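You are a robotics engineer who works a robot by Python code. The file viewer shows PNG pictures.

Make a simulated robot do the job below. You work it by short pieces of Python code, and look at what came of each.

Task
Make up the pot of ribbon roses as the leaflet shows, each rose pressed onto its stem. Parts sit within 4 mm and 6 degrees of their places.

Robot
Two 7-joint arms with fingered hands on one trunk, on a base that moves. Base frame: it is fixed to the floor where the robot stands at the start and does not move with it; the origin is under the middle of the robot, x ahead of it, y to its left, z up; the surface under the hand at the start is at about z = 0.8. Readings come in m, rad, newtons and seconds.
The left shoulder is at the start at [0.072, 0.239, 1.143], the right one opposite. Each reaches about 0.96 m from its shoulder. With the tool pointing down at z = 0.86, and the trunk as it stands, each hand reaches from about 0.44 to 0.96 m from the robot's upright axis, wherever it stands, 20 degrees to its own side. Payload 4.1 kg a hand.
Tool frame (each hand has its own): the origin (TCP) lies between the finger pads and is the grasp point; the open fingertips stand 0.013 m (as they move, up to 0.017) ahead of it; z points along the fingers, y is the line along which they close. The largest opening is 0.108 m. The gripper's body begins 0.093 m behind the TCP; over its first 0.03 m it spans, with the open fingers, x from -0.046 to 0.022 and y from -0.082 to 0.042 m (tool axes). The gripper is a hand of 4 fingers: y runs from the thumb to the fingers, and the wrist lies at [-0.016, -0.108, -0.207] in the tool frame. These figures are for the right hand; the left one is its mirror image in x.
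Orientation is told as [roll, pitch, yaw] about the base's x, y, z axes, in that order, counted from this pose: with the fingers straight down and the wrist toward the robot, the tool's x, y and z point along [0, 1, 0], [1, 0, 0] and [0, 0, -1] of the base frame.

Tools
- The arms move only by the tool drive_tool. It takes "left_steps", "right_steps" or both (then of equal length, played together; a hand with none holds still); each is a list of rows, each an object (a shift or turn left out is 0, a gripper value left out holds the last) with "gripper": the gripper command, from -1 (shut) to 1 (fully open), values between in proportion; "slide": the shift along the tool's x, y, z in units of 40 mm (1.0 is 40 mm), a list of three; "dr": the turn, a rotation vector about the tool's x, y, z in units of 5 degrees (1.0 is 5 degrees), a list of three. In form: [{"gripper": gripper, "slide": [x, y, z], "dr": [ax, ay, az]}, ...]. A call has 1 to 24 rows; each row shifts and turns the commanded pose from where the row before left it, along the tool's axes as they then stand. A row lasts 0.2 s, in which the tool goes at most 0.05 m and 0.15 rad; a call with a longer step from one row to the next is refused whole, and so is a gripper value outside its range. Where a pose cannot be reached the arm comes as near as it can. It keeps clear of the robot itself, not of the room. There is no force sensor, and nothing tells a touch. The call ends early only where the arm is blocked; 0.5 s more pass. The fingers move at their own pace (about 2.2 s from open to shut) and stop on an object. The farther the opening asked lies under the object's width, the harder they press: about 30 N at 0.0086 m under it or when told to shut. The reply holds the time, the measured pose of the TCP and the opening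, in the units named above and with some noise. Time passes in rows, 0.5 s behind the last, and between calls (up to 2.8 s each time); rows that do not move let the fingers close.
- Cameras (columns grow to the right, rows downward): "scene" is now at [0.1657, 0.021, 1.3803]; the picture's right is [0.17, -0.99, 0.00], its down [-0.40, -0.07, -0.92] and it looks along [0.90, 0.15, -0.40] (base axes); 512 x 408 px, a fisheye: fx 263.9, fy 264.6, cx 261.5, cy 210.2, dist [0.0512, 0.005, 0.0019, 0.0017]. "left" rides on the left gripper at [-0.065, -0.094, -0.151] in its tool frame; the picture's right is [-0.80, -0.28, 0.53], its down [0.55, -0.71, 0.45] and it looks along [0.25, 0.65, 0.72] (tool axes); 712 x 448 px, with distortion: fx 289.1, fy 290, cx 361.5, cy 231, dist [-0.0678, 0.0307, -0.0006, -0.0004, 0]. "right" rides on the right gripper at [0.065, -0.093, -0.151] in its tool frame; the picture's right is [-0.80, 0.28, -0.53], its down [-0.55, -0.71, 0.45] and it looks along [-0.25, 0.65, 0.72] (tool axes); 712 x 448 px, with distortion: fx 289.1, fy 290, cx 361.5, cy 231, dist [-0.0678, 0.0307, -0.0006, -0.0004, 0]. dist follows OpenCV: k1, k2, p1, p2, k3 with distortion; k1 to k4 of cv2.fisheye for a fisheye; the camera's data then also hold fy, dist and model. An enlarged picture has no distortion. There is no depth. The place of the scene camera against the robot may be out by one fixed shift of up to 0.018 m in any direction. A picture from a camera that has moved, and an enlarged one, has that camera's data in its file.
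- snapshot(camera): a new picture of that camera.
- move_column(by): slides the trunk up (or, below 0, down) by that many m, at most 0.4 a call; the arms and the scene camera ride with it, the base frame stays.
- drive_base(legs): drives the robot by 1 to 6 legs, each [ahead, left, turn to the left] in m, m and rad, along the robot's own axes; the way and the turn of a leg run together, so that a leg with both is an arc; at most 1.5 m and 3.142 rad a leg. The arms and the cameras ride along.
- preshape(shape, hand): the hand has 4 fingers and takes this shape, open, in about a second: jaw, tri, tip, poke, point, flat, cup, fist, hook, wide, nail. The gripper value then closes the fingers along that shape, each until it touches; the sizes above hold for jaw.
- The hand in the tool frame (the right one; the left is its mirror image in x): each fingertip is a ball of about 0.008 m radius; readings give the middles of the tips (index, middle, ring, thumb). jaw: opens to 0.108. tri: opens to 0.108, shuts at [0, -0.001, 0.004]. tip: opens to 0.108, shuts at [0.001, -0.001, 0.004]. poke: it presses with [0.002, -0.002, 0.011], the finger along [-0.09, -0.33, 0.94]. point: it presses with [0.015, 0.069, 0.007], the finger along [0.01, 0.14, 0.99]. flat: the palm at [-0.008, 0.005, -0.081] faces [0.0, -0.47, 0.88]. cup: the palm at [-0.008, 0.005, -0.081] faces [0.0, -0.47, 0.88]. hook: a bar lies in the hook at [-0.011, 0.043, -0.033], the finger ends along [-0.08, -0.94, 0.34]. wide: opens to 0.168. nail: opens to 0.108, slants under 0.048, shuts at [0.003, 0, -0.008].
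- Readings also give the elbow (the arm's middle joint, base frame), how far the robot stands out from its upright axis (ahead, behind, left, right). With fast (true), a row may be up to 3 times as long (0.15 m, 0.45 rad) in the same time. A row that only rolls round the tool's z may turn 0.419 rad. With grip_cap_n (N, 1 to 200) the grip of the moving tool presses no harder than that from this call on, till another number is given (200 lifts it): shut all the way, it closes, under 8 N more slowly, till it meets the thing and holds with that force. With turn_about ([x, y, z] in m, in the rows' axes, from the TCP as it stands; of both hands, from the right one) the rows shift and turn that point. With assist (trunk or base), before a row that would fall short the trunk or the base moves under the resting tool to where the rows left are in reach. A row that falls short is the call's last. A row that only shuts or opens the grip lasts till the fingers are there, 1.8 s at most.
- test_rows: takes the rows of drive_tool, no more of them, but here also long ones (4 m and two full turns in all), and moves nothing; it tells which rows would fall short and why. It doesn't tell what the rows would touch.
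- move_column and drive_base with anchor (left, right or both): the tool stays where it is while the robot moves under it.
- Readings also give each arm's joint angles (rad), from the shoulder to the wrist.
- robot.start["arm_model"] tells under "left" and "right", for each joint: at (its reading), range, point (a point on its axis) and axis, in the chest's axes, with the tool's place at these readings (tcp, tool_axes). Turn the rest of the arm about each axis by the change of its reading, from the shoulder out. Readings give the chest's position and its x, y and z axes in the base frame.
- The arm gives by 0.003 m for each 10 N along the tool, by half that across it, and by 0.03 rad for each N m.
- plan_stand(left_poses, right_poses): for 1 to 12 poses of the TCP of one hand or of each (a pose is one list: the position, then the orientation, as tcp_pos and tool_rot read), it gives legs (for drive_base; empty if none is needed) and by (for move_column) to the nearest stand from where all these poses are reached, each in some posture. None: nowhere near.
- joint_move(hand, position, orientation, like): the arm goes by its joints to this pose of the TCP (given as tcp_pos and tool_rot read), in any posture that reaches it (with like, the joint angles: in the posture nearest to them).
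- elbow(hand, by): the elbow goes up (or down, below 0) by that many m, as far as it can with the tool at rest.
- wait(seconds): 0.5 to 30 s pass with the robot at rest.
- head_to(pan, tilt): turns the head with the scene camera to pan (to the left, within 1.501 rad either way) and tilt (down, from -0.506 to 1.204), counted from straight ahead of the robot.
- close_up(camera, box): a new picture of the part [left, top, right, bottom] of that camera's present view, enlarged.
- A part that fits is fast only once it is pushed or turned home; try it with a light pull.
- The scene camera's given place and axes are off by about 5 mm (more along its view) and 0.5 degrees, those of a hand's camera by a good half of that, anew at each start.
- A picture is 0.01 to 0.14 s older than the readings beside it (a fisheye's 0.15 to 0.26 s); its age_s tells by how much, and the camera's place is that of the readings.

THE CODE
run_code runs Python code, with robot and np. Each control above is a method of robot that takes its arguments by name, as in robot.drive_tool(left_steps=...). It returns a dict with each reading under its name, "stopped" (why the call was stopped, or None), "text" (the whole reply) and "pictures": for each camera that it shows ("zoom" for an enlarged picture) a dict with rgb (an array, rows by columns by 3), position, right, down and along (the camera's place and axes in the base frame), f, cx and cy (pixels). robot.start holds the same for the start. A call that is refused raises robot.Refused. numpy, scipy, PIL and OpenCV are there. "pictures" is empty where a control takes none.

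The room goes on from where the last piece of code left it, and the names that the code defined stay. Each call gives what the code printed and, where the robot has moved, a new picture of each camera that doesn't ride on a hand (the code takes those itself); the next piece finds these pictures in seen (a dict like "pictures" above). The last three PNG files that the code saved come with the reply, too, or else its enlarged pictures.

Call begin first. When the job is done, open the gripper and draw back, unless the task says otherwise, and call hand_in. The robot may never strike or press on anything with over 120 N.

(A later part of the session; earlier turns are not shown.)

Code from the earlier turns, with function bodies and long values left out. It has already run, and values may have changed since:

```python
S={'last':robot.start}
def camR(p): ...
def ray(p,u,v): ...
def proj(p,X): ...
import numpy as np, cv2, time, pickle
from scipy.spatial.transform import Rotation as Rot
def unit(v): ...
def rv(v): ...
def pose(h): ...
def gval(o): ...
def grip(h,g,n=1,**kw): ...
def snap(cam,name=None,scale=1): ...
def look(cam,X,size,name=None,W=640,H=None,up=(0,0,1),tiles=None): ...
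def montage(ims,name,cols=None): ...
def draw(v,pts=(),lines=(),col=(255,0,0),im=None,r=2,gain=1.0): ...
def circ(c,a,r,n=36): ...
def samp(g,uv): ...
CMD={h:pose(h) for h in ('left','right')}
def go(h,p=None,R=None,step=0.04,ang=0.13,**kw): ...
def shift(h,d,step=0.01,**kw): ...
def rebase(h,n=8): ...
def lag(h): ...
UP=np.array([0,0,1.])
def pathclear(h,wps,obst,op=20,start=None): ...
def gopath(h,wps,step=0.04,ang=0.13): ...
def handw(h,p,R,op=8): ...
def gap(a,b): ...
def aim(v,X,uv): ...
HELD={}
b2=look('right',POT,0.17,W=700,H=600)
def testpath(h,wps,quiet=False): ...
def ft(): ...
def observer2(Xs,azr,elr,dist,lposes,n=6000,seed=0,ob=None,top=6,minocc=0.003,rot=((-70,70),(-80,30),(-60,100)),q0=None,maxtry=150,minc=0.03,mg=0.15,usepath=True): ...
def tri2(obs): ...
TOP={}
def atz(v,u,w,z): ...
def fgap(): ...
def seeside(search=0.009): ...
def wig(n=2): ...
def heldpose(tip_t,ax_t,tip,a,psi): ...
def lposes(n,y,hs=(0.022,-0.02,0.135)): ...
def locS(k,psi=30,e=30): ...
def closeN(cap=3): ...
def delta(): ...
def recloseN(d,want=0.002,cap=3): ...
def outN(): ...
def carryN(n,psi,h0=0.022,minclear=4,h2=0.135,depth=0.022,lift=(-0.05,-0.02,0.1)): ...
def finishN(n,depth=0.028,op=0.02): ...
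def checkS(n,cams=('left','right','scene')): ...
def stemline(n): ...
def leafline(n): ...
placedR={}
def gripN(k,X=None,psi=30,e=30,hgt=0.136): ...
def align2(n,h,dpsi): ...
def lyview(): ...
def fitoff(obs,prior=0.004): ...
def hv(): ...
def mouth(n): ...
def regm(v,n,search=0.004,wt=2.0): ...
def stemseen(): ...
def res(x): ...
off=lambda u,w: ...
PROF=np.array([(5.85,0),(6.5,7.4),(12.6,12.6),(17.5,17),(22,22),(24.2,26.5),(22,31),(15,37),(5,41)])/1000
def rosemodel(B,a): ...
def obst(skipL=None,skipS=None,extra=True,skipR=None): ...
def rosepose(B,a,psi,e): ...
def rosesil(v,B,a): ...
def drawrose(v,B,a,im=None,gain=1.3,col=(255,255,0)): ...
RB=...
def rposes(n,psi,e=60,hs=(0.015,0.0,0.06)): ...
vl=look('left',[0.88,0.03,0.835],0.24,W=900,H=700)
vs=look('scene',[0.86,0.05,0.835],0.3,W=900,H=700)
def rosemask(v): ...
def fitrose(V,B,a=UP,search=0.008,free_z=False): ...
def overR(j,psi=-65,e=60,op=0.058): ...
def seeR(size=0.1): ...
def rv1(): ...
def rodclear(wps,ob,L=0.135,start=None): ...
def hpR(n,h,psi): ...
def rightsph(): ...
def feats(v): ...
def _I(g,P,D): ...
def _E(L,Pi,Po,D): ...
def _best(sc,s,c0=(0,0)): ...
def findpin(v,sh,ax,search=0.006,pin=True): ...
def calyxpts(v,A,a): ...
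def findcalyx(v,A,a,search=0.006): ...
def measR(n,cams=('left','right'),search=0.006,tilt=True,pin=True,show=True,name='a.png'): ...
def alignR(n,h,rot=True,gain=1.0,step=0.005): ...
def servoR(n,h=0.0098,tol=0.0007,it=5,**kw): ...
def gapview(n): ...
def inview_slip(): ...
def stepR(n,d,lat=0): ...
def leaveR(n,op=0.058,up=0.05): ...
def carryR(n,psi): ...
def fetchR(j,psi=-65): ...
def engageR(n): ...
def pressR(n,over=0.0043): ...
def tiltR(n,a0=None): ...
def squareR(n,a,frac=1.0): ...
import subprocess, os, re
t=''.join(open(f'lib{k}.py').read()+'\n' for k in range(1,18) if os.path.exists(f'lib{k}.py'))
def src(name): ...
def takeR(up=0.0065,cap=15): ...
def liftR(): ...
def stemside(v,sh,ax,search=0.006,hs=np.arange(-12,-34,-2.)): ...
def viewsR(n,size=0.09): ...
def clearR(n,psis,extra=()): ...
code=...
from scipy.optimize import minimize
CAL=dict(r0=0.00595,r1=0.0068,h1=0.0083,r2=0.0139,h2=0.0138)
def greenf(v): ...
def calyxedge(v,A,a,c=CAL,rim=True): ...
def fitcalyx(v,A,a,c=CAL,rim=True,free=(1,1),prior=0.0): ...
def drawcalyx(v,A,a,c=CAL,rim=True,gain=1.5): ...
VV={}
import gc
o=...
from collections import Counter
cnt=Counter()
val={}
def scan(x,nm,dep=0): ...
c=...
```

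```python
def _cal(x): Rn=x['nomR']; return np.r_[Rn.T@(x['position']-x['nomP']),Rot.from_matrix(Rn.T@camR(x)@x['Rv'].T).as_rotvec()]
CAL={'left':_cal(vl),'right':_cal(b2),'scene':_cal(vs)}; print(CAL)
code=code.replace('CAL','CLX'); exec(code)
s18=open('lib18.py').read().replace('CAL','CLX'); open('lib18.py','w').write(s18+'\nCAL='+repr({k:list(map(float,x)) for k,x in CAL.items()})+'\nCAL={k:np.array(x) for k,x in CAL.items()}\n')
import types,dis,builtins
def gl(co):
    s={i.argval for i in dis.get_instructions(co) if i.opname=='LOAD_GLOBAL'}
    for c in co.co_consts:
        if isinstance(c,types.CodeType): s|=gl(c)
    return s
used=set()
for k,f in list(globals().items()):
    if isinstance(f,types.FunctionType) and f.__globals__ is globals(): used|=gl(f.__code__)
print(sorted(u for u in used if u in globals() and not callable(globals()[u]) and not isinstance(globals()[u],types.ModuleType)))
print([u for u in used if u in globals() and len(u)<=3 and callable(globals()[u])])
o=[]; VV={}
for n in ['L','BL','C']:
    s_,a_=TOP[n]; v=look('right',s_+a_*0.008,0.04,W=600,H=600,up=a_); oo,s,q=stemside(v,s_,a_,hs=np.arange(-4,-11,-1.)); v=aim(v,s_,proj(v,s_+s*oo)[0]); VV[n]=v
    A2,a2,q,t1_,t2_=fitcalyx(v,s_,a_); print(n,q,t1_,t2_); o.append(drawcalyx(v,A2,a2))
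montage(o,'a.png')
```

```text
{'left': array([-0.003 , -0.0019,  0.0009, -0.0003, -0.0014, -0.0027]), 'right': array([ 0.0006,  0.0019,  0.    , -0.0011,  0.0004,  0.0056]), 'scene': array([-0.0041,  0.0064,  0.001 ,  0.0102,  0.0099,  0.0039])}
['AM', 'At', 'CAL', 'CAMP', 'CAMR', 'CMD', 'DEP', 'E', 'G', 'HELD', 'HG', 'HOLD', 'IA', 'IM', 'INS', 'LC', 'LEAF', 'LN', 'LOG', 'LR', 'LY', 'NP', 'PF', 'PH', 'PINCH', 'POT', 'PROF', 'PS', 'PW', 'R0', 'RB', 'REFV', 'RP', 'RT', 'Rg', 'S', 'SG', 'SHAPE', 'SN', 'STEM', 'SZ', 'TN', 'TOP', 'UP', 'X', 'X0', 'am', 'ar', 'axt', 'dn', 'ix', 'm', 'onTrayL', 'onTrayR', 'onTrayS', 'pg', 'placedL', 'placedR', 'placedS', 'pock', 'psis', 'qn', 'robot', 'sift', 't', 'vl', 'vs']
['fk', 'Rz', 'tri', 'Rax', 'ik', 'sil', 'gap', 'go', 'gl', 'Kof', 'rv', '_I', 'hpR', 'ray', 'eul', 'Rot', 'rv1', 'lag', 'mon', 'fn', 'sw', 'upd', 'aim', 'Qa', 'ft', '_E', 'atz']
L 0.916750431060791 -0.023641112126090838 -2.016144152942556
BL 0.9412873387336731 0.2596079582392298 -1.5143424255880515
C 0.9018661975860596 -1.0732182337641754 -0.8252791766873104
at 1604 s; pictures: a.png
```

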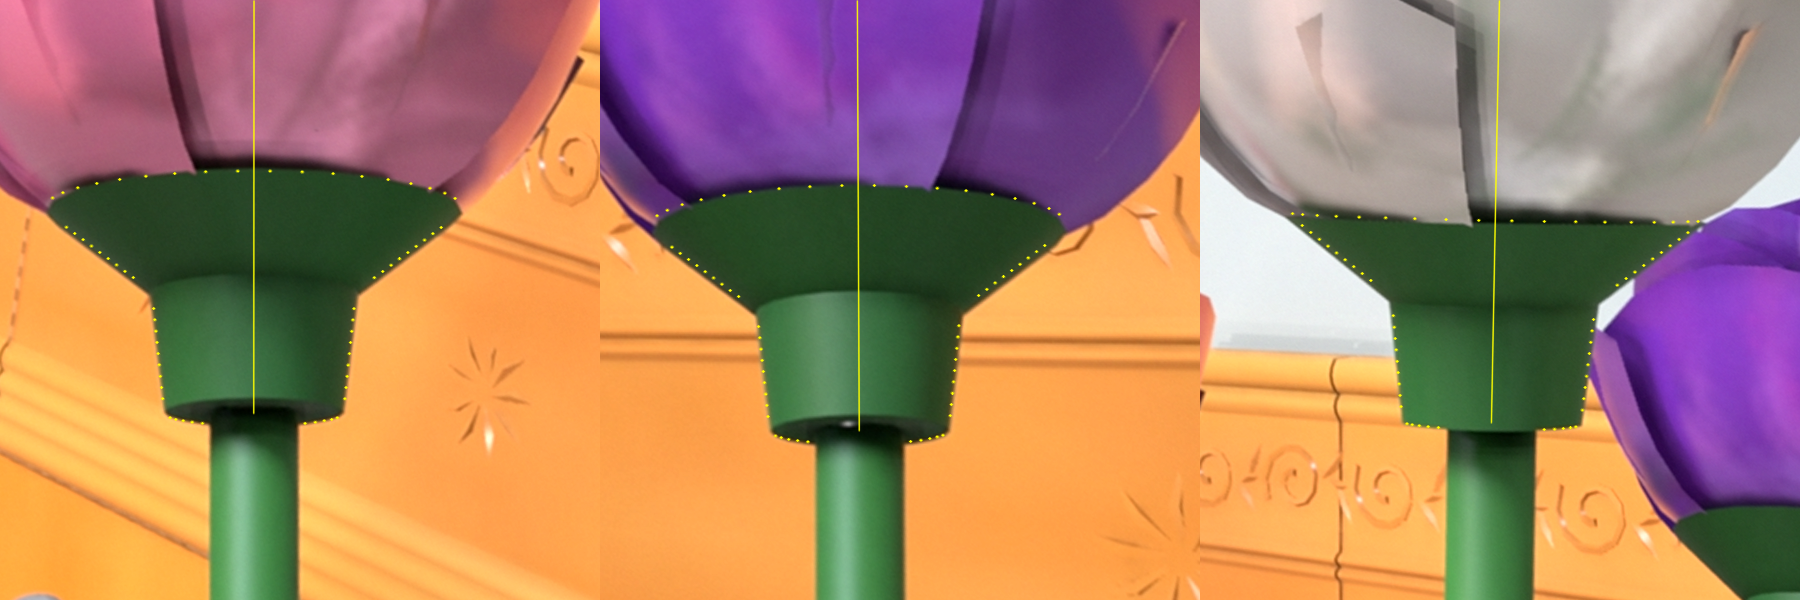

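```python
CLX.update(r0=0.006,r1=0.00695,h1=0.008,r2=0.014,h2=0.0139)
for n in ['L','BL','C']: print(n,np.round(fitcalyx(VV[n],*TOP[n])[2:],2))
code='''
def measR(n,cams=('right','left'),search=0.006,tilt=True,pin=True,show=True,name='a.png'):
    sh,ax=TOP[n]; p,R=pose('left'); A=p+R@HELD['tip']; a=R@HELD['ax']; V=[]; obs=[]; info=[]
    for cm in cams:
        v=look(cm,sh+ax*0.011,0.06,W=480,H=520,up=ax); uv,q,d=findpin(v,sh,ax,search,pin); v=aim(v,sh,uv); cu,q2,d2,th,s=findcalyx(v,A,a,search+0.002); txt=''
        if cm=='right' and tilt:
            o,r_=ray(v,*cu); X=o+r_*((A-o)@v['along'])/(r_@v['along']); a1=a if th is None else unit(a+s*np.tan(th))
            X,a2,q3,t1,t2=fitcalyx(v,X,a1); X,a2,q3,t1,t2=fitcalyx(v,X,a2); w=np.cross(s,ax); txt='fit %.2f lean side %.1f away %.1f'%(q3,np.degrees(a2@s),np.degrees(a2@w))
            if q3>0.55: a=a2; cu=proj(v,X)[0]
            else: txt+=' (NOT USED)'
        V.append(v); obs.append((v,*cu)); info.append('%s pin %.2f %s socket %.2f %s %s'%(cm,q,d.round(1),q2,d2.round(1),txt))
    A,e=tri2(obs); h=(A-sh)@ax; lat=A-sh-h*ax; ang=np.degrees(np.linalg.norm(np.cross(a,ax)))
    print('  ',' | '.join(info)); print('socket above shoulder %.1f, sideways'%(h*1e3),(lat*1e3).round(1),'|%.2f| tilt %.1f, miss'%(np.linalg.norm(lat)*1e3,ang),e)
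    HELD.update(tip=R.T@(A-p),ax=R.T@a,w=(A,a),h=h,lat=lat,ang=ang)
    HELD['ims']=[draw(v,[sh+ax*0.007],[circ(sh,ax,0.003)],im=drawcalyx(v,A,a,gain=1.4)) for v in V]
    if show: montage(HELD['ims'],name)
    return V
def leanR(n,held=True,size=0.05):
    """lean of the rose against its own stem, from the right camera"""
    sh,ax=TOP[n]; v=look('right',sh+ax*0.0,size,W=360,H=520,up=ax); o1,s,q1=stemside(v,sh,ax,hs=np.arange(-4,-12,-1.)); o2,s,q2=stemside(v,sh,ax,hs=np.arange(-26,-34,-1.))
    X=sh+s*o1; a=pose('left')[1]@HELD['ax'] if held else ax; cu,q,dd,th,s=findcalyx(v,X+ax*0.001,a,0.005); o,r_=ray(v,*cu); X=o+r_*((sh-o)@v['along'])/(r_@v['along'])
    X,a,q3,_,_=fitcalyx(v,X,a); X,a,q3,_,_=fitcalyx(v,X,a); w=np.cross(s,ax)
    print('%s: socket at %.1f, off the stem %.1f, lean side %.1f (stem %.1f) away %.1f, fit %.2f'%(n,(X-sh)@ax*1e3,((X-sh)@s-o1)*1e3,np.degrees(a@s),np.degrees((o1-o2)/0.022),np.degrees(a@w),q3))
    return a,drawcalyx(v,X,a,gain=1.4)
def takeR(up=0.0035,cap=15,fwd=0.002,lift=True):
    j=HELD['j']; B=RB[j]; v=look('left',B+UP*0.02,0.07,W=480,H=480); B2,q=fitrose([v],B,search=0.006); los=unit(np.r_[v['along'][:2],0]); d=B2-B; d=d-los*(d@los)
    cu,q2,dd,th,s=findcalyx(v,B,UP,0.004); d2=atz(v,*cu,B[2]+0.001)-B; d2[2]=0; print('outline',(d*1e3).round(1),'%.2f'%q,'socket',(d2*1e3).round(1),'%.2f'%q2)
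    if q2>0.45 and abs((d2-d)@s)<0.002: d=d2-los*(d2@los)*0.4
    i0=drawrose(v,B+d,UP)
    if np.linalg.norm(d)>0.0045: montage([i0],'c.png'); raise RuntimeError('look first')
    Rg=HELD['Rg']; HELD['B']=B+d+unit(np.r_[Rg[:2,2],0])*fwd; pg=HELD['pg']+HELD['B']-B+[0,0,up]
    go('left',pg+UP*0.012,Rg,step=0.01); rebase('left',3); go('left',pg,Rg,step=0.006); i1=rv1()
    r=grip('left',-1,n=3,grip_cap_n=3); o1=r['left_opening']; r=grip('left',-1,n=3,grip_cap_n=cap); print(o1,r['left_opening'],ft())
    p,R=pose('left'); HELD.update(tip=R.T@(HELD['B']-p),ax=R.T@UP); i2=rv1()
    print('tips above socket',[round(float((p+R@(np.array(x)/1000)-HELD['B'])[2])*1e3,1) for x in ft()])
    montage([i0,i1,i2],'c.png')
'''
open('lib18.py','a').write(code+'\nCLX.update(%r)\n'%CLX); exec(code)
print([leanR(n,False)[0].round(3) for n in ('L','BL')])
shift('left',[0,0,0.04],step=0.02)
overR(6,-65); takeR()
```

```text
L [ 0.84  0.27 -3.23]
BL [ 0.88  0.28 -2.56]
C [ 0.87 -1.08 -2.23]
L: socket at 0.6, off the stem -0.3, lean side 0.7 (stem 0.0) away -4.2, fit 0.76
BL: socket at -0.6, off the stem -0.3, lean side 0.7 (stem 0.3) away -3.3, fit 0.81
[array([-0.042,  0.268,  0.963]), array([0.241, 0.114, 0.964])]
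clear [46, 51, 56, 68]
plan 1 [17]
outline [ 0.6 -0.1  0. ] 0.50 socket [-0.7 -0.1  0. ] 0.93
0.0399 0.0369 [[-9.6, 25.6, 4.0], [10.5, 23.3, 3.8], [2.2, -27.4, 2.5]]
tips above socket [24.3, 34.5, 31.6]
at 1613 s; pictures: scene, c.png
```

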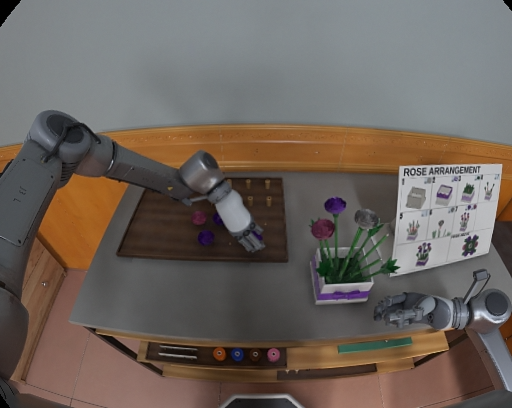

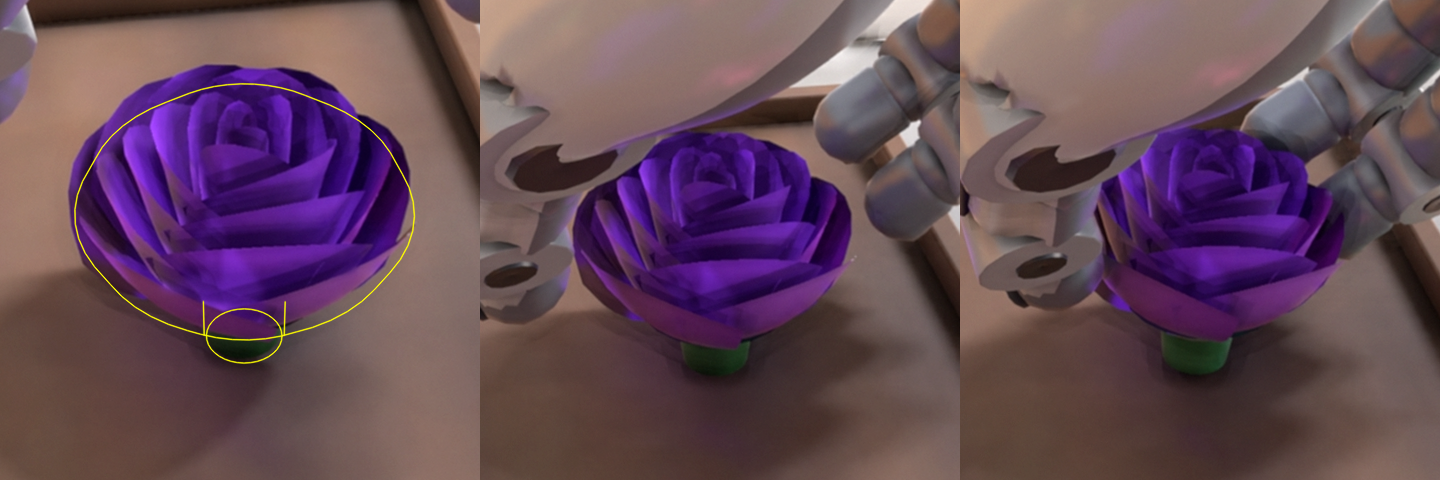

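```python
CLX.update(r0=0.00595,r1=0.0068,h1=0.0083,r2=0.0139,h2=0.0136)
for n in ['L','BL','C']: print(n,np.round(fitcalyx(VV[n],*TOP[n])[2:],2))
liftR()
R=pose('left')[1]; a=unit(UP+unit(np.r_[R[:2,1],0])*np.tan(np.radians(6))); HELD['ax']=R.T@a
carryR('FL',0); V=measR('FL')
```

```text
L [ 0.96 -0.05 -1.73]
BL [ 0.99  0.24 -0.93]
C [ 0.93 -0.97 -0.07]
[[-9.6, 25.6, 4.0], [10.5, 23.3, 3.8], [2.2, -27.4, 2.5]]
socket in hand [1.1 0.4]
clear [35, 22]
plan 2 [36, 52]
[[-8.4, 24.0, 4.4], [9.0, 24.1, 4.5], [2.2, -27.4, 2.5]]
   right pin 3.05 [-2.3  0.5] socket 0.84 [-6.5 -3.3] fit 0.94 lean side -9.0 away 0.0 | left pin 2.88 [-1.   0.1] socket 0.89 [3.1 1.6] 
socket above shoulder 23.2, sideways [-6.5  0.9 -2.1] |6.93| tilt 8.8, miss [0.3, 0.3]
at 1622 s; pictures: scene, b.png, a.png
```

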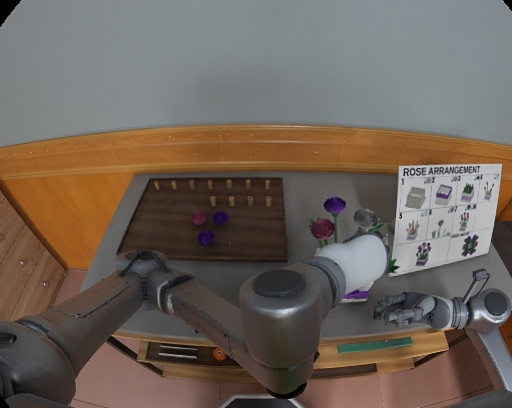

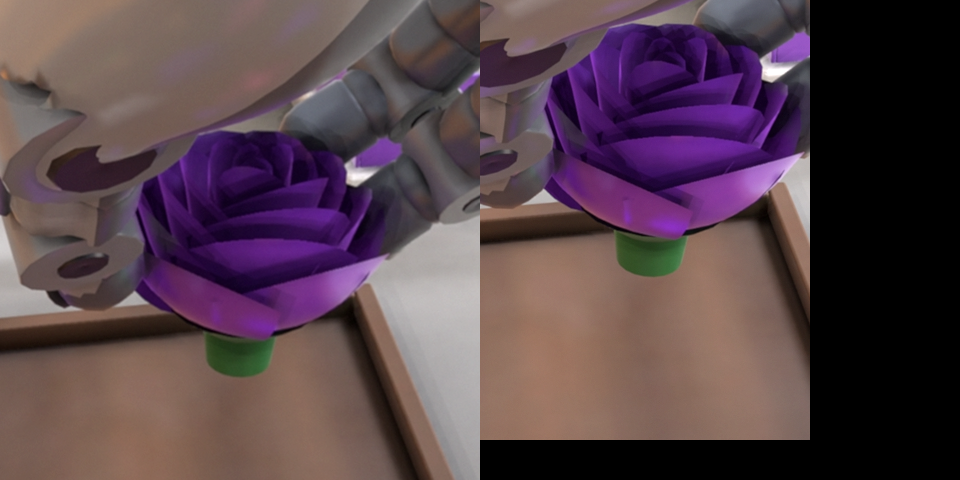

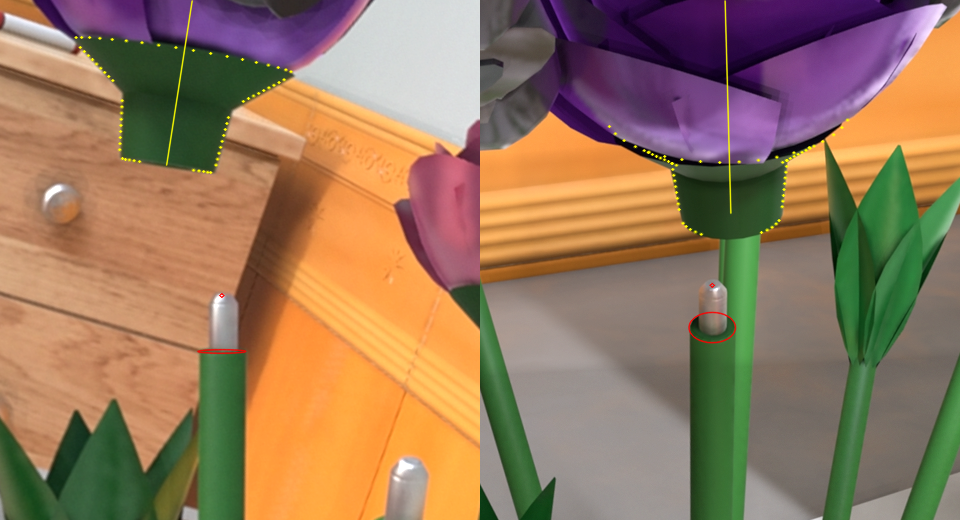

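```python
def chkR(n):
    sh,ax=TOP[n]; A,a=HELD['w']; p,R=CMD['left']; Q=rv(np.cross(a,ax)); ob=np.r_[obst(),rightsph()]; ob=ob[np.linalg.norm(np.cross(ob[:,:3]-sh,ax),axis=1)>0.004]
    c=[round(gap(handw('left',sh+ax*h+Q@(p-A),Q@R,o),ob)*1e3) for h,o in ((0.01,38),(-0.005,38),(0,58))]; ok=testpath('left',[(sh+ax*h+Q@(p-A),Q@R) for h in (0.01,-0.006,0.05)],quiet=True); print('clear',c,ok, 'tip',(HELD['tip']*1e3).round(1),HELD['ax'].round(2)); return min(c)>=8 and ok
if chkR('FL'):
    alignR('FL',0.013); measR('FL',show=False)
    ok,ims=engageR('FL'); print(ok); montage(ims,'a.png')
```

```text
clear [31, 18, 23] True tip [-19.2  -3.6  22.8] [ 0.61  0.17 -0.77]
   right pin 2.95 [-2.1  0.4] socket 0.90 [-0.2 -0.8] fit 0.85 lean side -0.9 away -0.1 | left pin 3.02 [-1.7 -1. ] socket 0.84 [ 0.  -0.8] 
socket above shoulder 13.7, sideways [-1.2  0.1 -0.4] |1.24| tilt 1.5, miss [0.1, 0.1]
   right pin 2.89 [-2.3  0.6] socket 0.89 [-1.1  1.3] fit 0.86 lean side -0.2 away 0.1 | left pin 3.02 [ 0.9 -0.1] socket 0.74 [0.9 2.1] 
socket above shoulder 9.6, sideways [0.5 0.2 0.1] |0.52| tilt 0.2, miss [0.3, 0.3]
down 6.6: socket at 7.1, side 4.6, lag 1.5, in hand [-2.6 -1.4] 0.0348
True
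at 1625 s; pictures: scene, a.png
```

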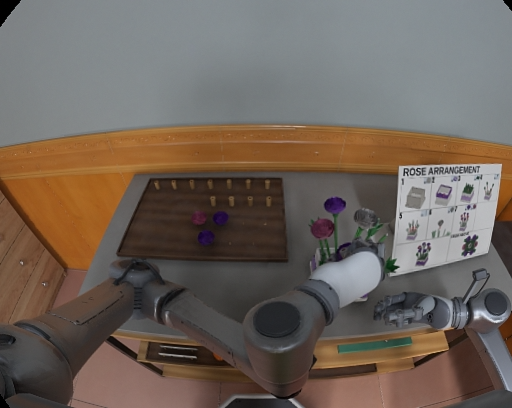

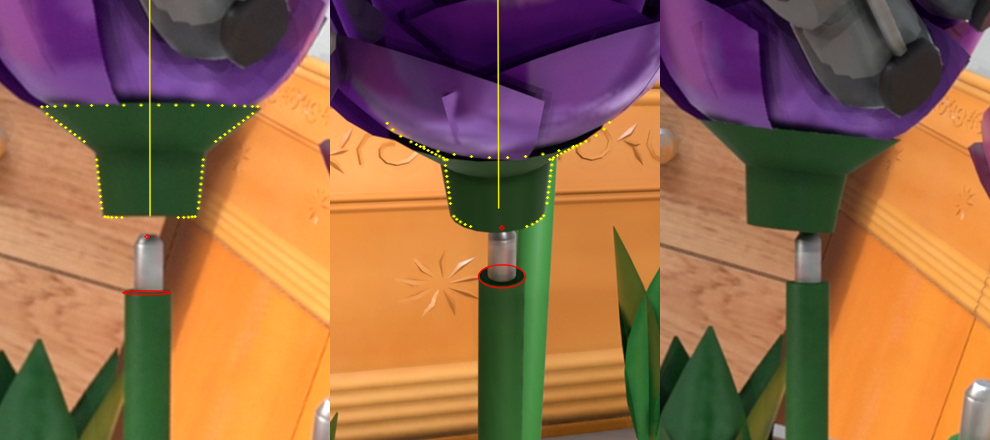

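```python
sh,ax=TOP['FL']; shift('left',ax*0.007,step=0.003); V=measR('FL',show=False); print(ft(),S['last']['left_opening']); chkR('FL')
v=look('right',sh+ax*0.03,0.1,W=480,H=520,up=ax)
montage(HELD['ims']+[draw(v,[],gain=1.3),rv1()],'a.png')
```

```text
right pin 2.96 [-2.1  0.7] socket 0.78 [-2.8 -2.8] fit 0.72 lean side -5.9 away -4.3 | left pin 3.01 [-0.8 -0. ] socket 0.59 [-2.2 -0.7] 
socket above shoulder 13.4, sideways [-2.   3.  -1.1] |3.74| tilt 7.3, miss [0.2, 0.2]
[[-10.4, 24.9, 3.7], [9.0, 24.1, 4.5], [2.6, -27.3, 3.4]] 0.0347
clear [27, 12, 15] True tip [-19.8  -6.9  18.9] [ 0.65  0.29 -0.7 ]
at 1626 s; pictures: scene, a.png
```

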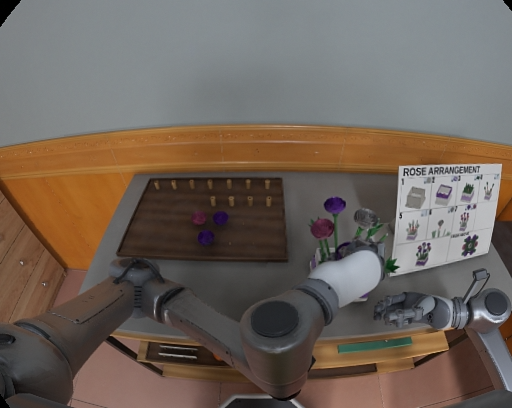

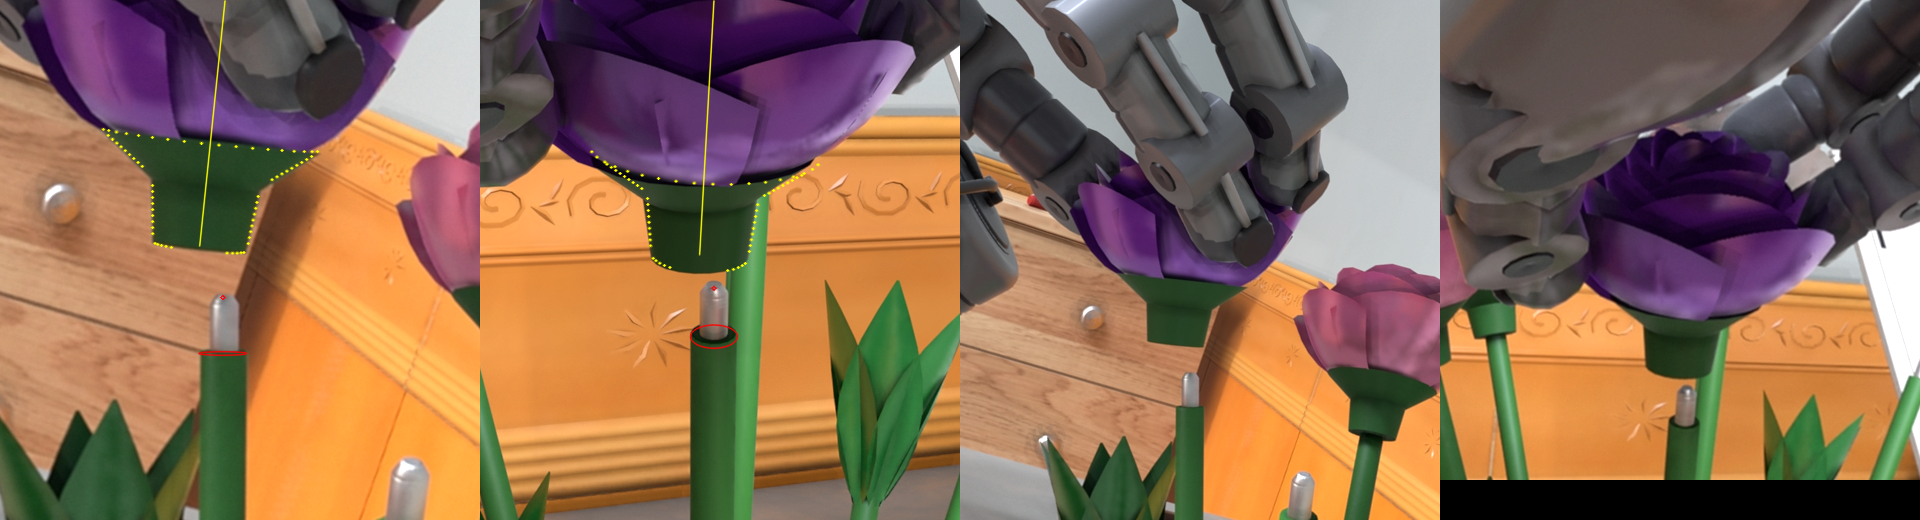

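```python
code='''
def engageR(n,tol=0.0007):
    sh,ax=TOP[n]; ok=servoR(n,h=0.0088,tol=tol,it=6); ims=[i[100:500,90:390] for i in HELD['ims']]
    if not ok: return False,ims
    shift('left',-ax*(HELD['h']-0.0055),step=0.002); measR(n,show=False,pin=False); ims+=[i[100:500,90:390] for i in HELD['ims']]
    return HELD['h']<0.0065,ims
'''
open('lib18.py','a').write(code); exec(code)
alignR('FL',0.012); measR('FL',show=False); chkR('FL')
ok=servoR('FL',h=0.0088,tol=0.0007,it=6); print(ok); montage(HELD['ims'],'a.png')
```

```text
right pin 2.93 [-2.1  0.6] socket 0.89 [-0.1 -0.6] fit 0.90 lean side -0.7 away 1.7 | left pin 3.06 [-0.7  0.1] socket 0.53 [ 0.3 -0.6] 
socket above shoulder 11.3, sideways [-1.  -0.6 -0.2] |1.17| tilt 1.9, miss [0.0, 0.0]
clear [28, 13, 17] True tip [-19.6  -6.5  18.4] [ 0.67  0.27 -0.69]
   right pin 2.90 [-2.1  0.7] socket 0.89 [-1.2  0.5] fit 0.84 lean side -0.2 away -0.1 | left pin 3.05 [-0.  -0.5] socket 0.61 [-0.1  1.4] 
socket above shoulder 8.5, sideways [ 0.1 -0.4  0.1] |0.43| tilt 0.1, miss [0.2, 0.2]
True
at 1629 s; pictures: scene, a.png
```

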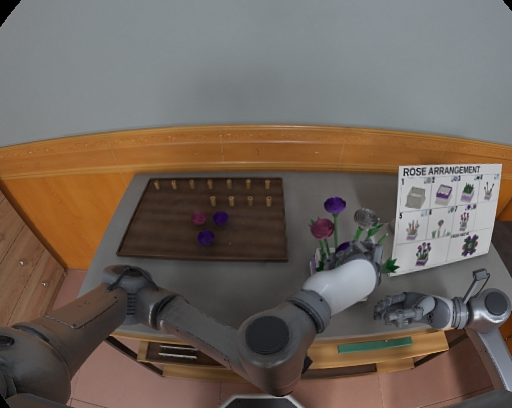

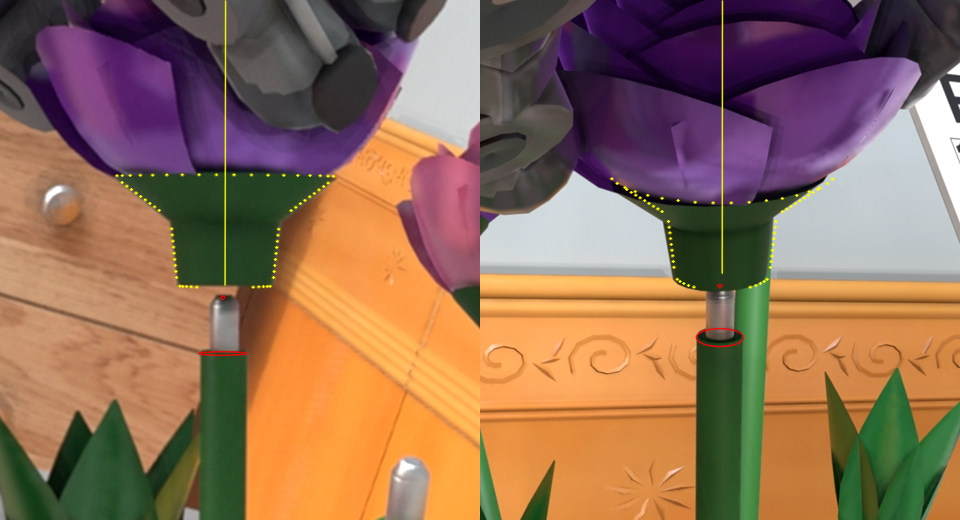

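```python
shift('left',-ax*0.003,step=0.002); a,im=leanR('FL'); print(lag('left')@ax); v=look('left',sh+ax*0.0,0.05,W=360,H=520,up=ax)
montage([im,draw(v,[],gain=1.5)],'a.png')
```

```text
FL: socket at 5.0, off the stem -0.3, lean side 0.0 (stem -0.5) away 1.6, fit 0.96
1.2389865899065557
at 1630 s; pictures: scene, a.png
```

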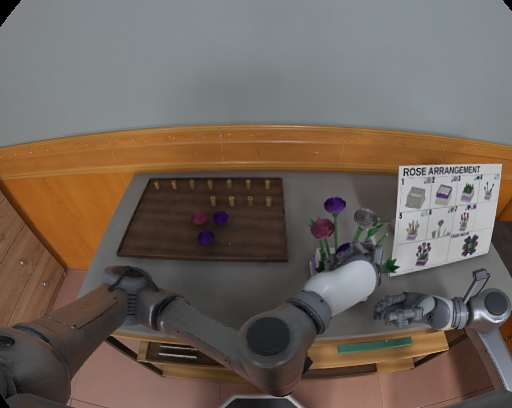

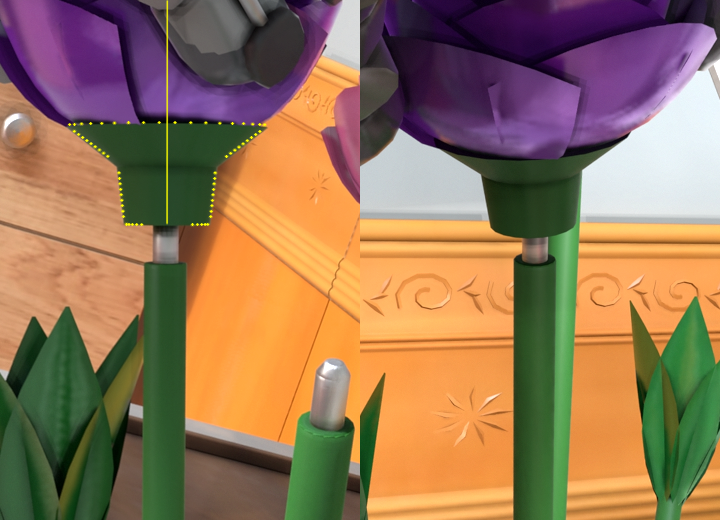

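```python
code='''
def downR(n,d):
    sh,ax=TOP[n]; shift('left',-ax*d,step=0.002); print('down %.1f lag %.1f open %.1f |'%(d*1e3,lag('left')@ax,S['last']['left_opening']*1e3),end=' '); a,im=leanR(n); HELD['ax']=pose('left')[1].T@a
    return np.degrees(np.arccos(min(1,a@ax))),im
def pressR(n,steps=(0.0017,0.0017,0.0016),lim=4):
    ims=[]
    for d in steps:
        ang,im=downR(n,d); ims.append(im)
        if ang>lim: print('turned in the grip'); break
    return ims
def inwR(n,d=0.002):
    sh,ax=TOP[n]; m,am=mouth(n); shift('left',-unit((ax-(ax@am)*am))*d,step=0.003)
'''
open('lib18.py','a').write(code); exec(code)
downR('FL',0.0025); inwR('FL'); ims=[downR('FL',0.0025)[1]]+pressR('FL'); montage(ims,'a.png')
```

```text
down 2.5 lag 0.6 open 35.0 | FL: socket at 2.5, off the stem -0.2, lean side -0.0 (stem -0.8) away 1.4, fit 0.95
down 2.5 lag 1.0 open 35.0 | FL: socket at 1.2, off the stem -0.6, lean side -0.0 (stem -1.3) away 1.4, fit 0.96
down 1.7 lag 2.7 open 35.0 | FL: socket at -0.2, off the stem -0.2, lean side -0.3 (stem -1.0) away 0.8, fit 0.95
down 1.7 lag 4.0 open 34.5 | FL: socket at -0.3, off the stem -0.1, lean side -0.3 (stem -1.0) away -0.4, fit 0.93
down 1.6 lag 5.1 open 34.5 | FL: socket at -0.5, off the stem -0.1, lean side -0.4 (stem -1.0) away -0.7, fit 0.94
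at 1634 s; pictures: scene, a.png
```

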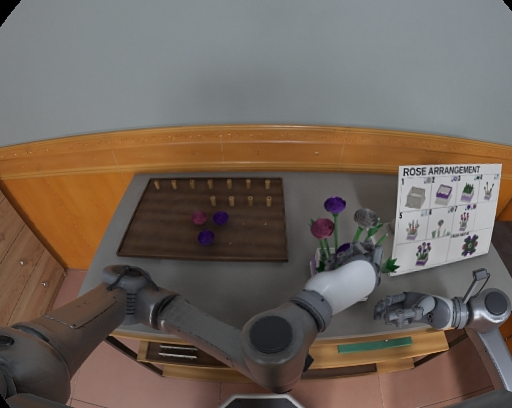

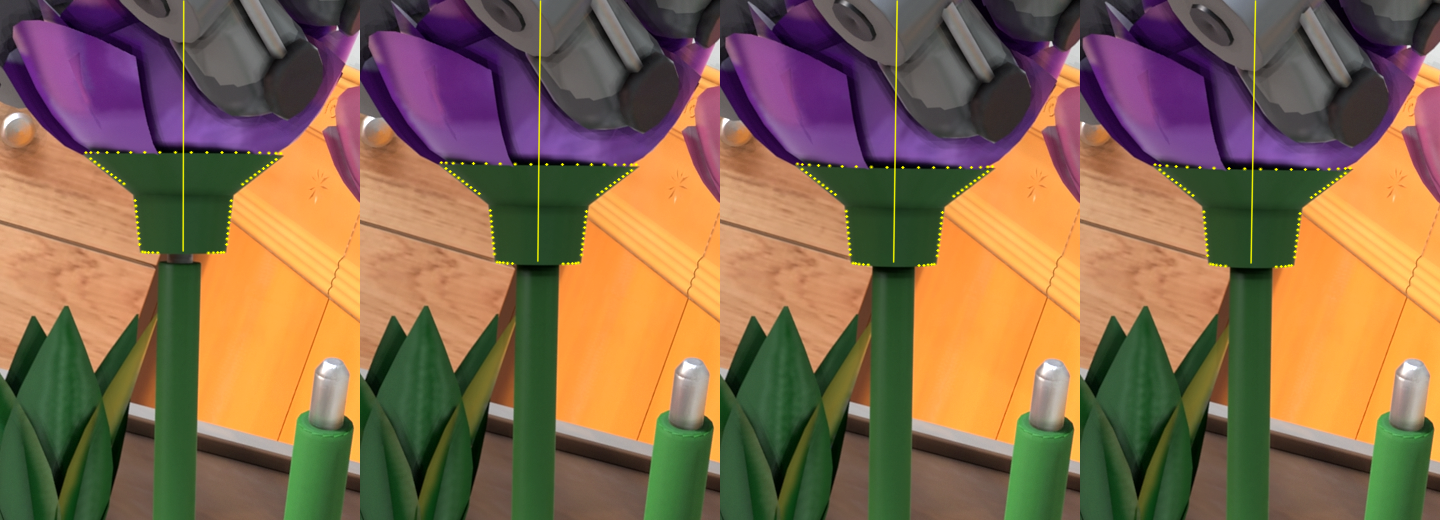

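```python
ims=[downR('FL',-0.004)[1],downR('FL',-0.0035)[1]]; montage(ims,'a.png')
```

```text
down -4.0 lag 0.8 open 34.5 | FL: socket at 0.2, off the stem -0.3, lean side 0.1 (stem -1.0) away -0.6, fit 0.93
down -3.5 lag 1.7 open 34.5 | FL: socket at 3.4, off the stem -0.1, lean side 0.0 (stem -1.0) away -0.4, fit 0.94
at 1636 s; pictures: scene, a.png
```

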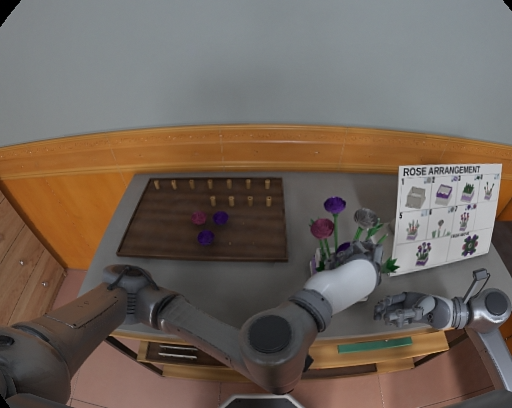

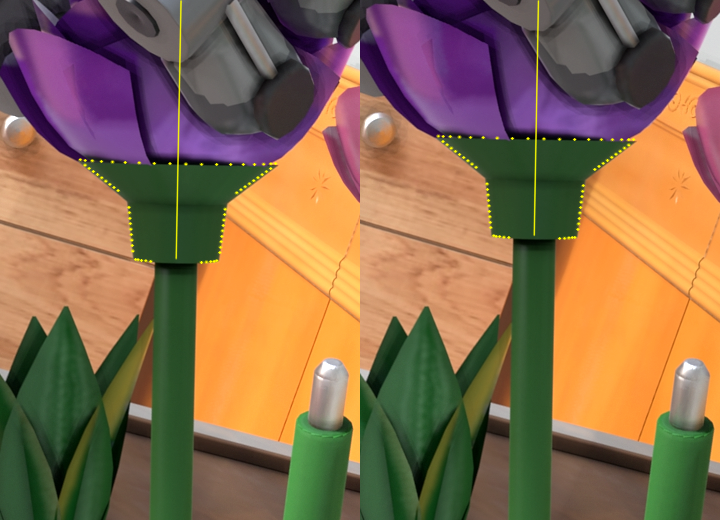

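```python
code='''
def leaveR(n,op=0.060,up=0.05):
    sh,ax=TOP[n]; p,R=CMD['left']; ob=obst(); ob=ob[np.linalg.norm(np.cross(ob[:,:3]-sh,ax),axis=1)>0.004]; own=rosemodel(sh,ax)
    print('others',[round(gap(handw('left',p+ax*h,R,op*1000),ob)*1e3) for h in (0,0.01,0.02,0.05)],'own',[round(gap(handw('left',p+ax*h,R,op*1000),own)*1e3) for h in (0,0.005,0.01,0.02,0.05)])
    grip('left',gval(op),n=2); i1=leanR(n,False)[1]; gopath('left',[(p+ax*up,R)],step=0.008); placedR[n]=HELD['j']
    i2=leanR(n,False)[1]; v=look('left',sh+ax*0.008,0.08,W=460,H=520,up=ax); o,s,q=stemside(v,sh,ax); v=aim(v,sh,proj(v,sh+s*o)[0])
    return [i1,i2,drawrose(v,sh+ax*0.0005,ax)]
'''
open('lib18.py','a').write(code); exec(code)
downR('FL',0.0035); ims=leaveR('FL'); montage(ims,'a.png')
```

```text
down 3.5 lag 1.2 open 34.5 | FL: socket at 0.0, off the stem -0.1, lean side 0.2 (stem -1.0) away -0.6, fit 0.93
others [16, 26, 32, 51] own [5, 3, 2, 3, 25]
FL: socket at 0.0, off the stem -0.2, lean side -0.9 (stem -0.8) away -0.6, fit 0.93
FL: socket at 0.0, off the stem -0.1, lean side -0.9 (stem -1.0) away -0.5, fit 0.93
at 1640 s; pictures: scene, a.png
```

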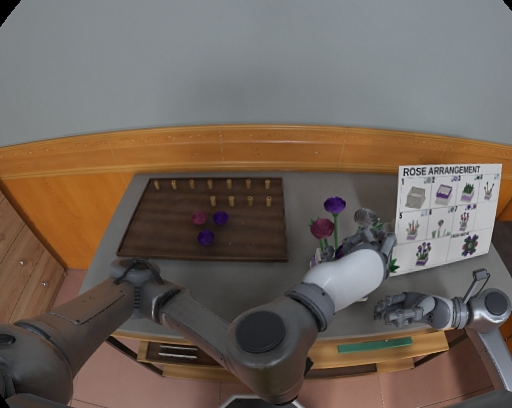

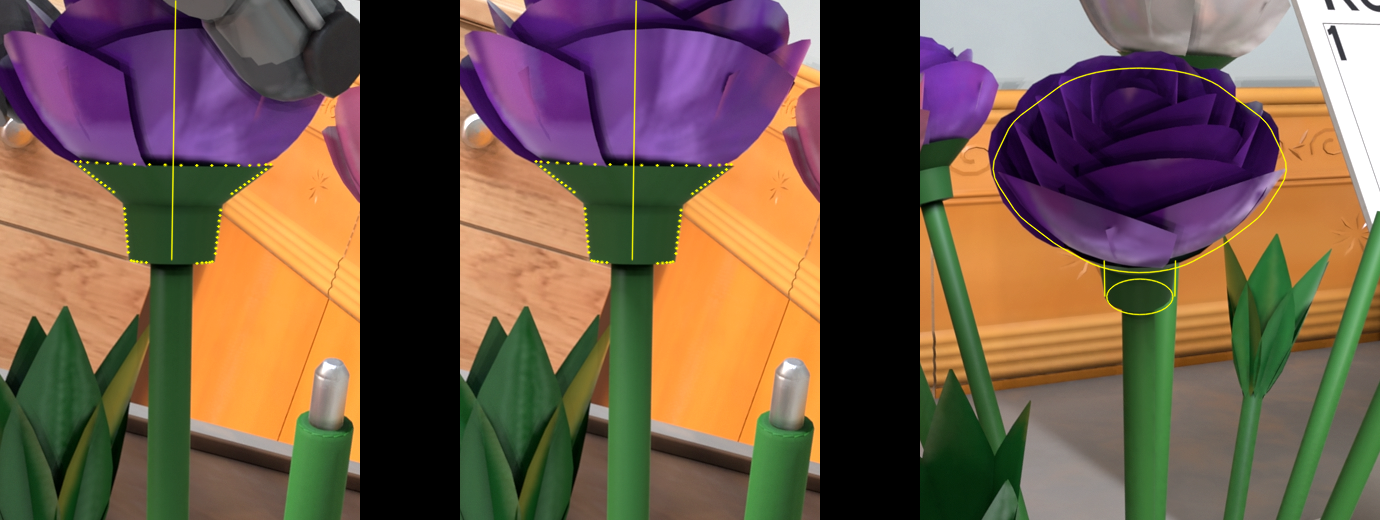

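```python
shift('left',[0,0,0.03],step=0.02)
print(src('rposes'))
sh,ax=TOP['BR']
def rposes(n,psi):
    sh,ax=TOP[n]; out=[]
    for e in (60,50):
        pg,Rg=rosepose(sh,ax,psi,e); out+=[(pg+ax*h,Rg) for h in (0,0.05)]
    return out
O=observer2([sh+ax*0.008,sh+ax*0.035,sh-ax*0.03],(15,42),(-5,14),(0.17,0.28),rposes('BR',-50),n=60000,maxtry=3000,rot=((-20,120),(-70,60),(-70,40)),mg=0.12)
```

```text
None
0 [ 0.5945 -0.2123  0.9442] [ 96.  59. -20.] az 19 el 12 D 0.25 occl 9 clear 37 left 154 [-0.48  0.71  0.02  2.39 -1.95  0.79 -1.21]
1 [ 0.5884 -0.3004  0.8996] [89. 41. -0.] az 41 el 3 D 0.26 occl 8 clear 32 left 166 [-0.44  0.71  0.12  1.95 -1.31  1.06 -2.36]
2 [ 0.6014 -0.2217  0.9132] [ 93.  52. -26.] az 18 el 5 D 0.25 occl 9 clear 32 left 162 [-0.54  0.57  0.02  2.32 -2.01  0.72 -1.42]
3 [ 0.6026 -0.2098  0.9303] [103.  51. -17.] az 17 el 5 D 0.25 occl 8 clear 33 left 155 [-0.55  0.53 -0.01  2.3  -1.9   0.66 -1.53]
4 [ 0.5954 -0.2321  0.9513] [ 96.  58. -29.] az 19 el 12 D 0.27 occl 9 clear 40 left 143 [-0.55  0.61  0.11  2.46 -2.09  0.8  -1.09]
5 [ 0.5729 -0.2185  0.9637] [109.  47.  -4.] az 21 el 9 D 0.28 occl 7 clear 42 left 154 [-0.59  0.56  0.03  2.29 -1.53  0.73 -1.88]
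4322 {'clear': 1135, 'path': 25, 'ik': 5}
at 1641 s; pictures: scene
```

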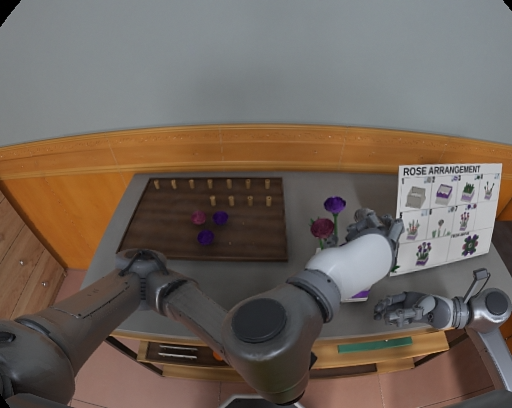

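```python
overR(4,-60)
p,R,q=O[3]
print(pathclear('right',[(p,R)],obst(),8))
gopath('right',[(p,R)],step=0.02,ang=0.1); rebase('right',1)
v=look('right',sh+ax*0.01,0.12,W=600,H=600,up=ax); montage([draw(v,[sh],gain=1.3),draw(snap('right'),[],gain=1.2)],'a.png')
```

```text
clear [10, 15, 19, 33]
plan 1 [14]
[33]
at 1648 s; pictures: scene, a.png
```

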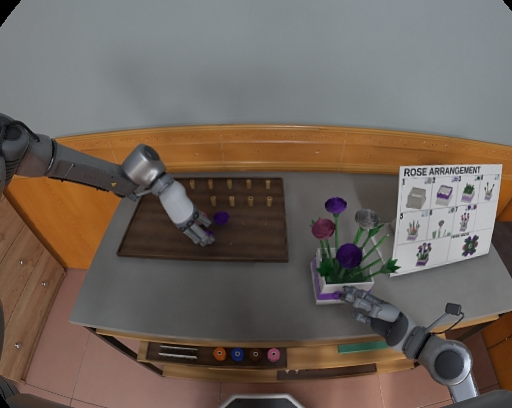

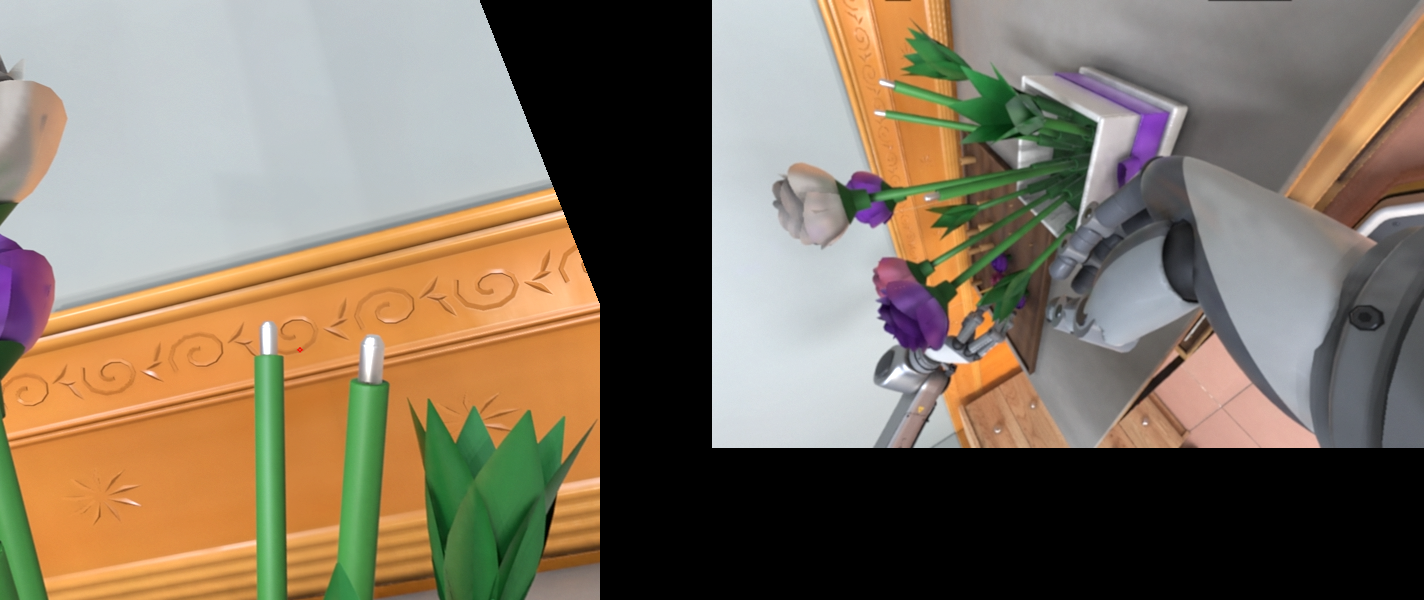

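```python
code='''
def takeR(up=0.003,cap=15,fwd=0.0007,side=0.0025):
    j=HELD['j']; B=RB[j]; v=look('left',B+UP*0.02,0.07,W=480,H=480); B2,q=fitrose([v],B,search=0.006); los=unit(np.r_[v['along'][:2],0]); d=B2-B; d=d-los*(d@los)
    cu,q2,dd,th,s=findcalyx(v,B,UP,0.004); d2=atz(v,*cu,B[2]+0.001)-B; d2[2]=0; print('outline',(d*1e3).round(1),'%.2f'%q,'socket',(d2*1e3).round(1),'%.2f'%q2)
    if q2>0.45 and abs((d2-d)@s)<0.002: d=d2-los*(d2@los)*0.4
    i0=drawrose(v,B+d,UP)
    if np.linalg.norm(d)>0.0045: montage([i0],'c.png'); raise RuntimeError('look first')
    Rg=HELD['Rg']; HELD['B']=B+d; pg=HELD['pg']+d+unit(np.r_[Rg[:2,2],0])*fwd-Rg[:,1]*side+[0,0,up]
    go('left',pg+UP*0.012,Rg,step=0.01); rebase('left',3); go('left',pg,Rg,step=0.006); i1=rv1()
    r=grip('left',-1,n=3,grip_cap_n=3); o1=r['left_opening']; r=grip('left',-1,n=3,grip_cap_n=cap); print(o1,r['left_opening'],ft())
    p,R=pose('left'); HELD.update(tip=R.T@(HELD['B']-p),ax=R.T@UP); i2=rv1()
    print('tips above socket',[round(float((p+R@(np.array(x)/1000)-HELD['B'])[2])*1e3,1) for x in ft()])
    montage([i0,i1,i2],'c.png')
stemside.__defaults__=(0.009,stemside.__defaults__[1]); measR.__defaults__=(('right','left'),0.009,True,True,True,'a.png')
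'''
open('lib18.py','a').write(code); exec(code)
takeR()
```

```text
outline [-0.3  0.   0. ] 0.56 socket [-0.8 -1.5  0. ] 0.96
0.0422 0.0386 [[-9.2, 24.5, 4.3], [9.5, 27.7, 4.0], [1.8, -28.6, 2.2]]
tips above socket [23.5, 33.1, 31.0]
at 1653 s; pictures: scene, c.png
```

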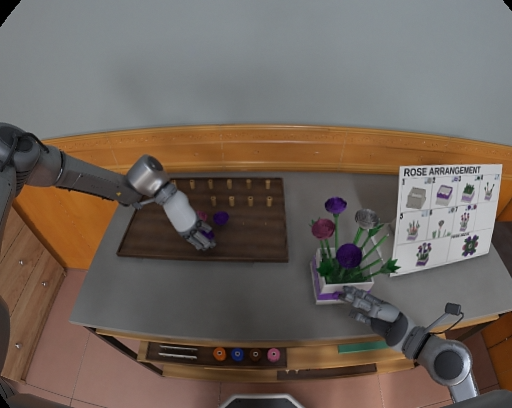

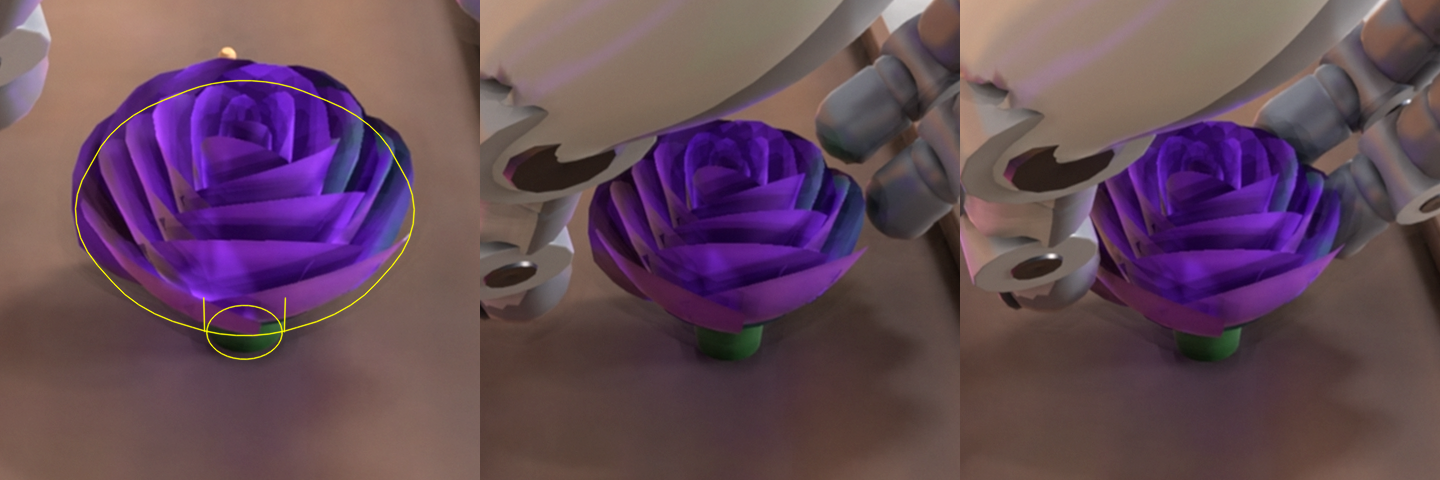

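```python
liftR(); carryR('BR',-50); V=measR('BR'); chkR('BR')
```

```text
[[-9.2, 24.5, 4.3], [9.3, 27.1, 3.3], [1.8, -28.6, 2.2]]
socket in hand [0.9 0.3]
clear [33, 21]
plan 1 [34]
[[-9.2, 24.5, 4.3], [10.2, 27.3, 3.9], [1.8, -28.6, 2.2]]
   right pin 3.26 [-5.8  0.4] socket 0.93 [ 1.4 -0.7] fit 0.74 lean side -1.5 away 1.7 | left pin 2.68 [-1.9  3.5] socket 0.60 [ 4.5 -1.7] 
socket above shoulder 21.0, sideways [-3.9 -1.1  0.9] |4.12| tilt 2.5, miss [0.0, 0.0]
clear [26, 17, 22] True tip [-14.    6.   28.6] [ 0.53 -0.02 -0.85]
at 1663 s; pictures: scene, b.png, a.png
```

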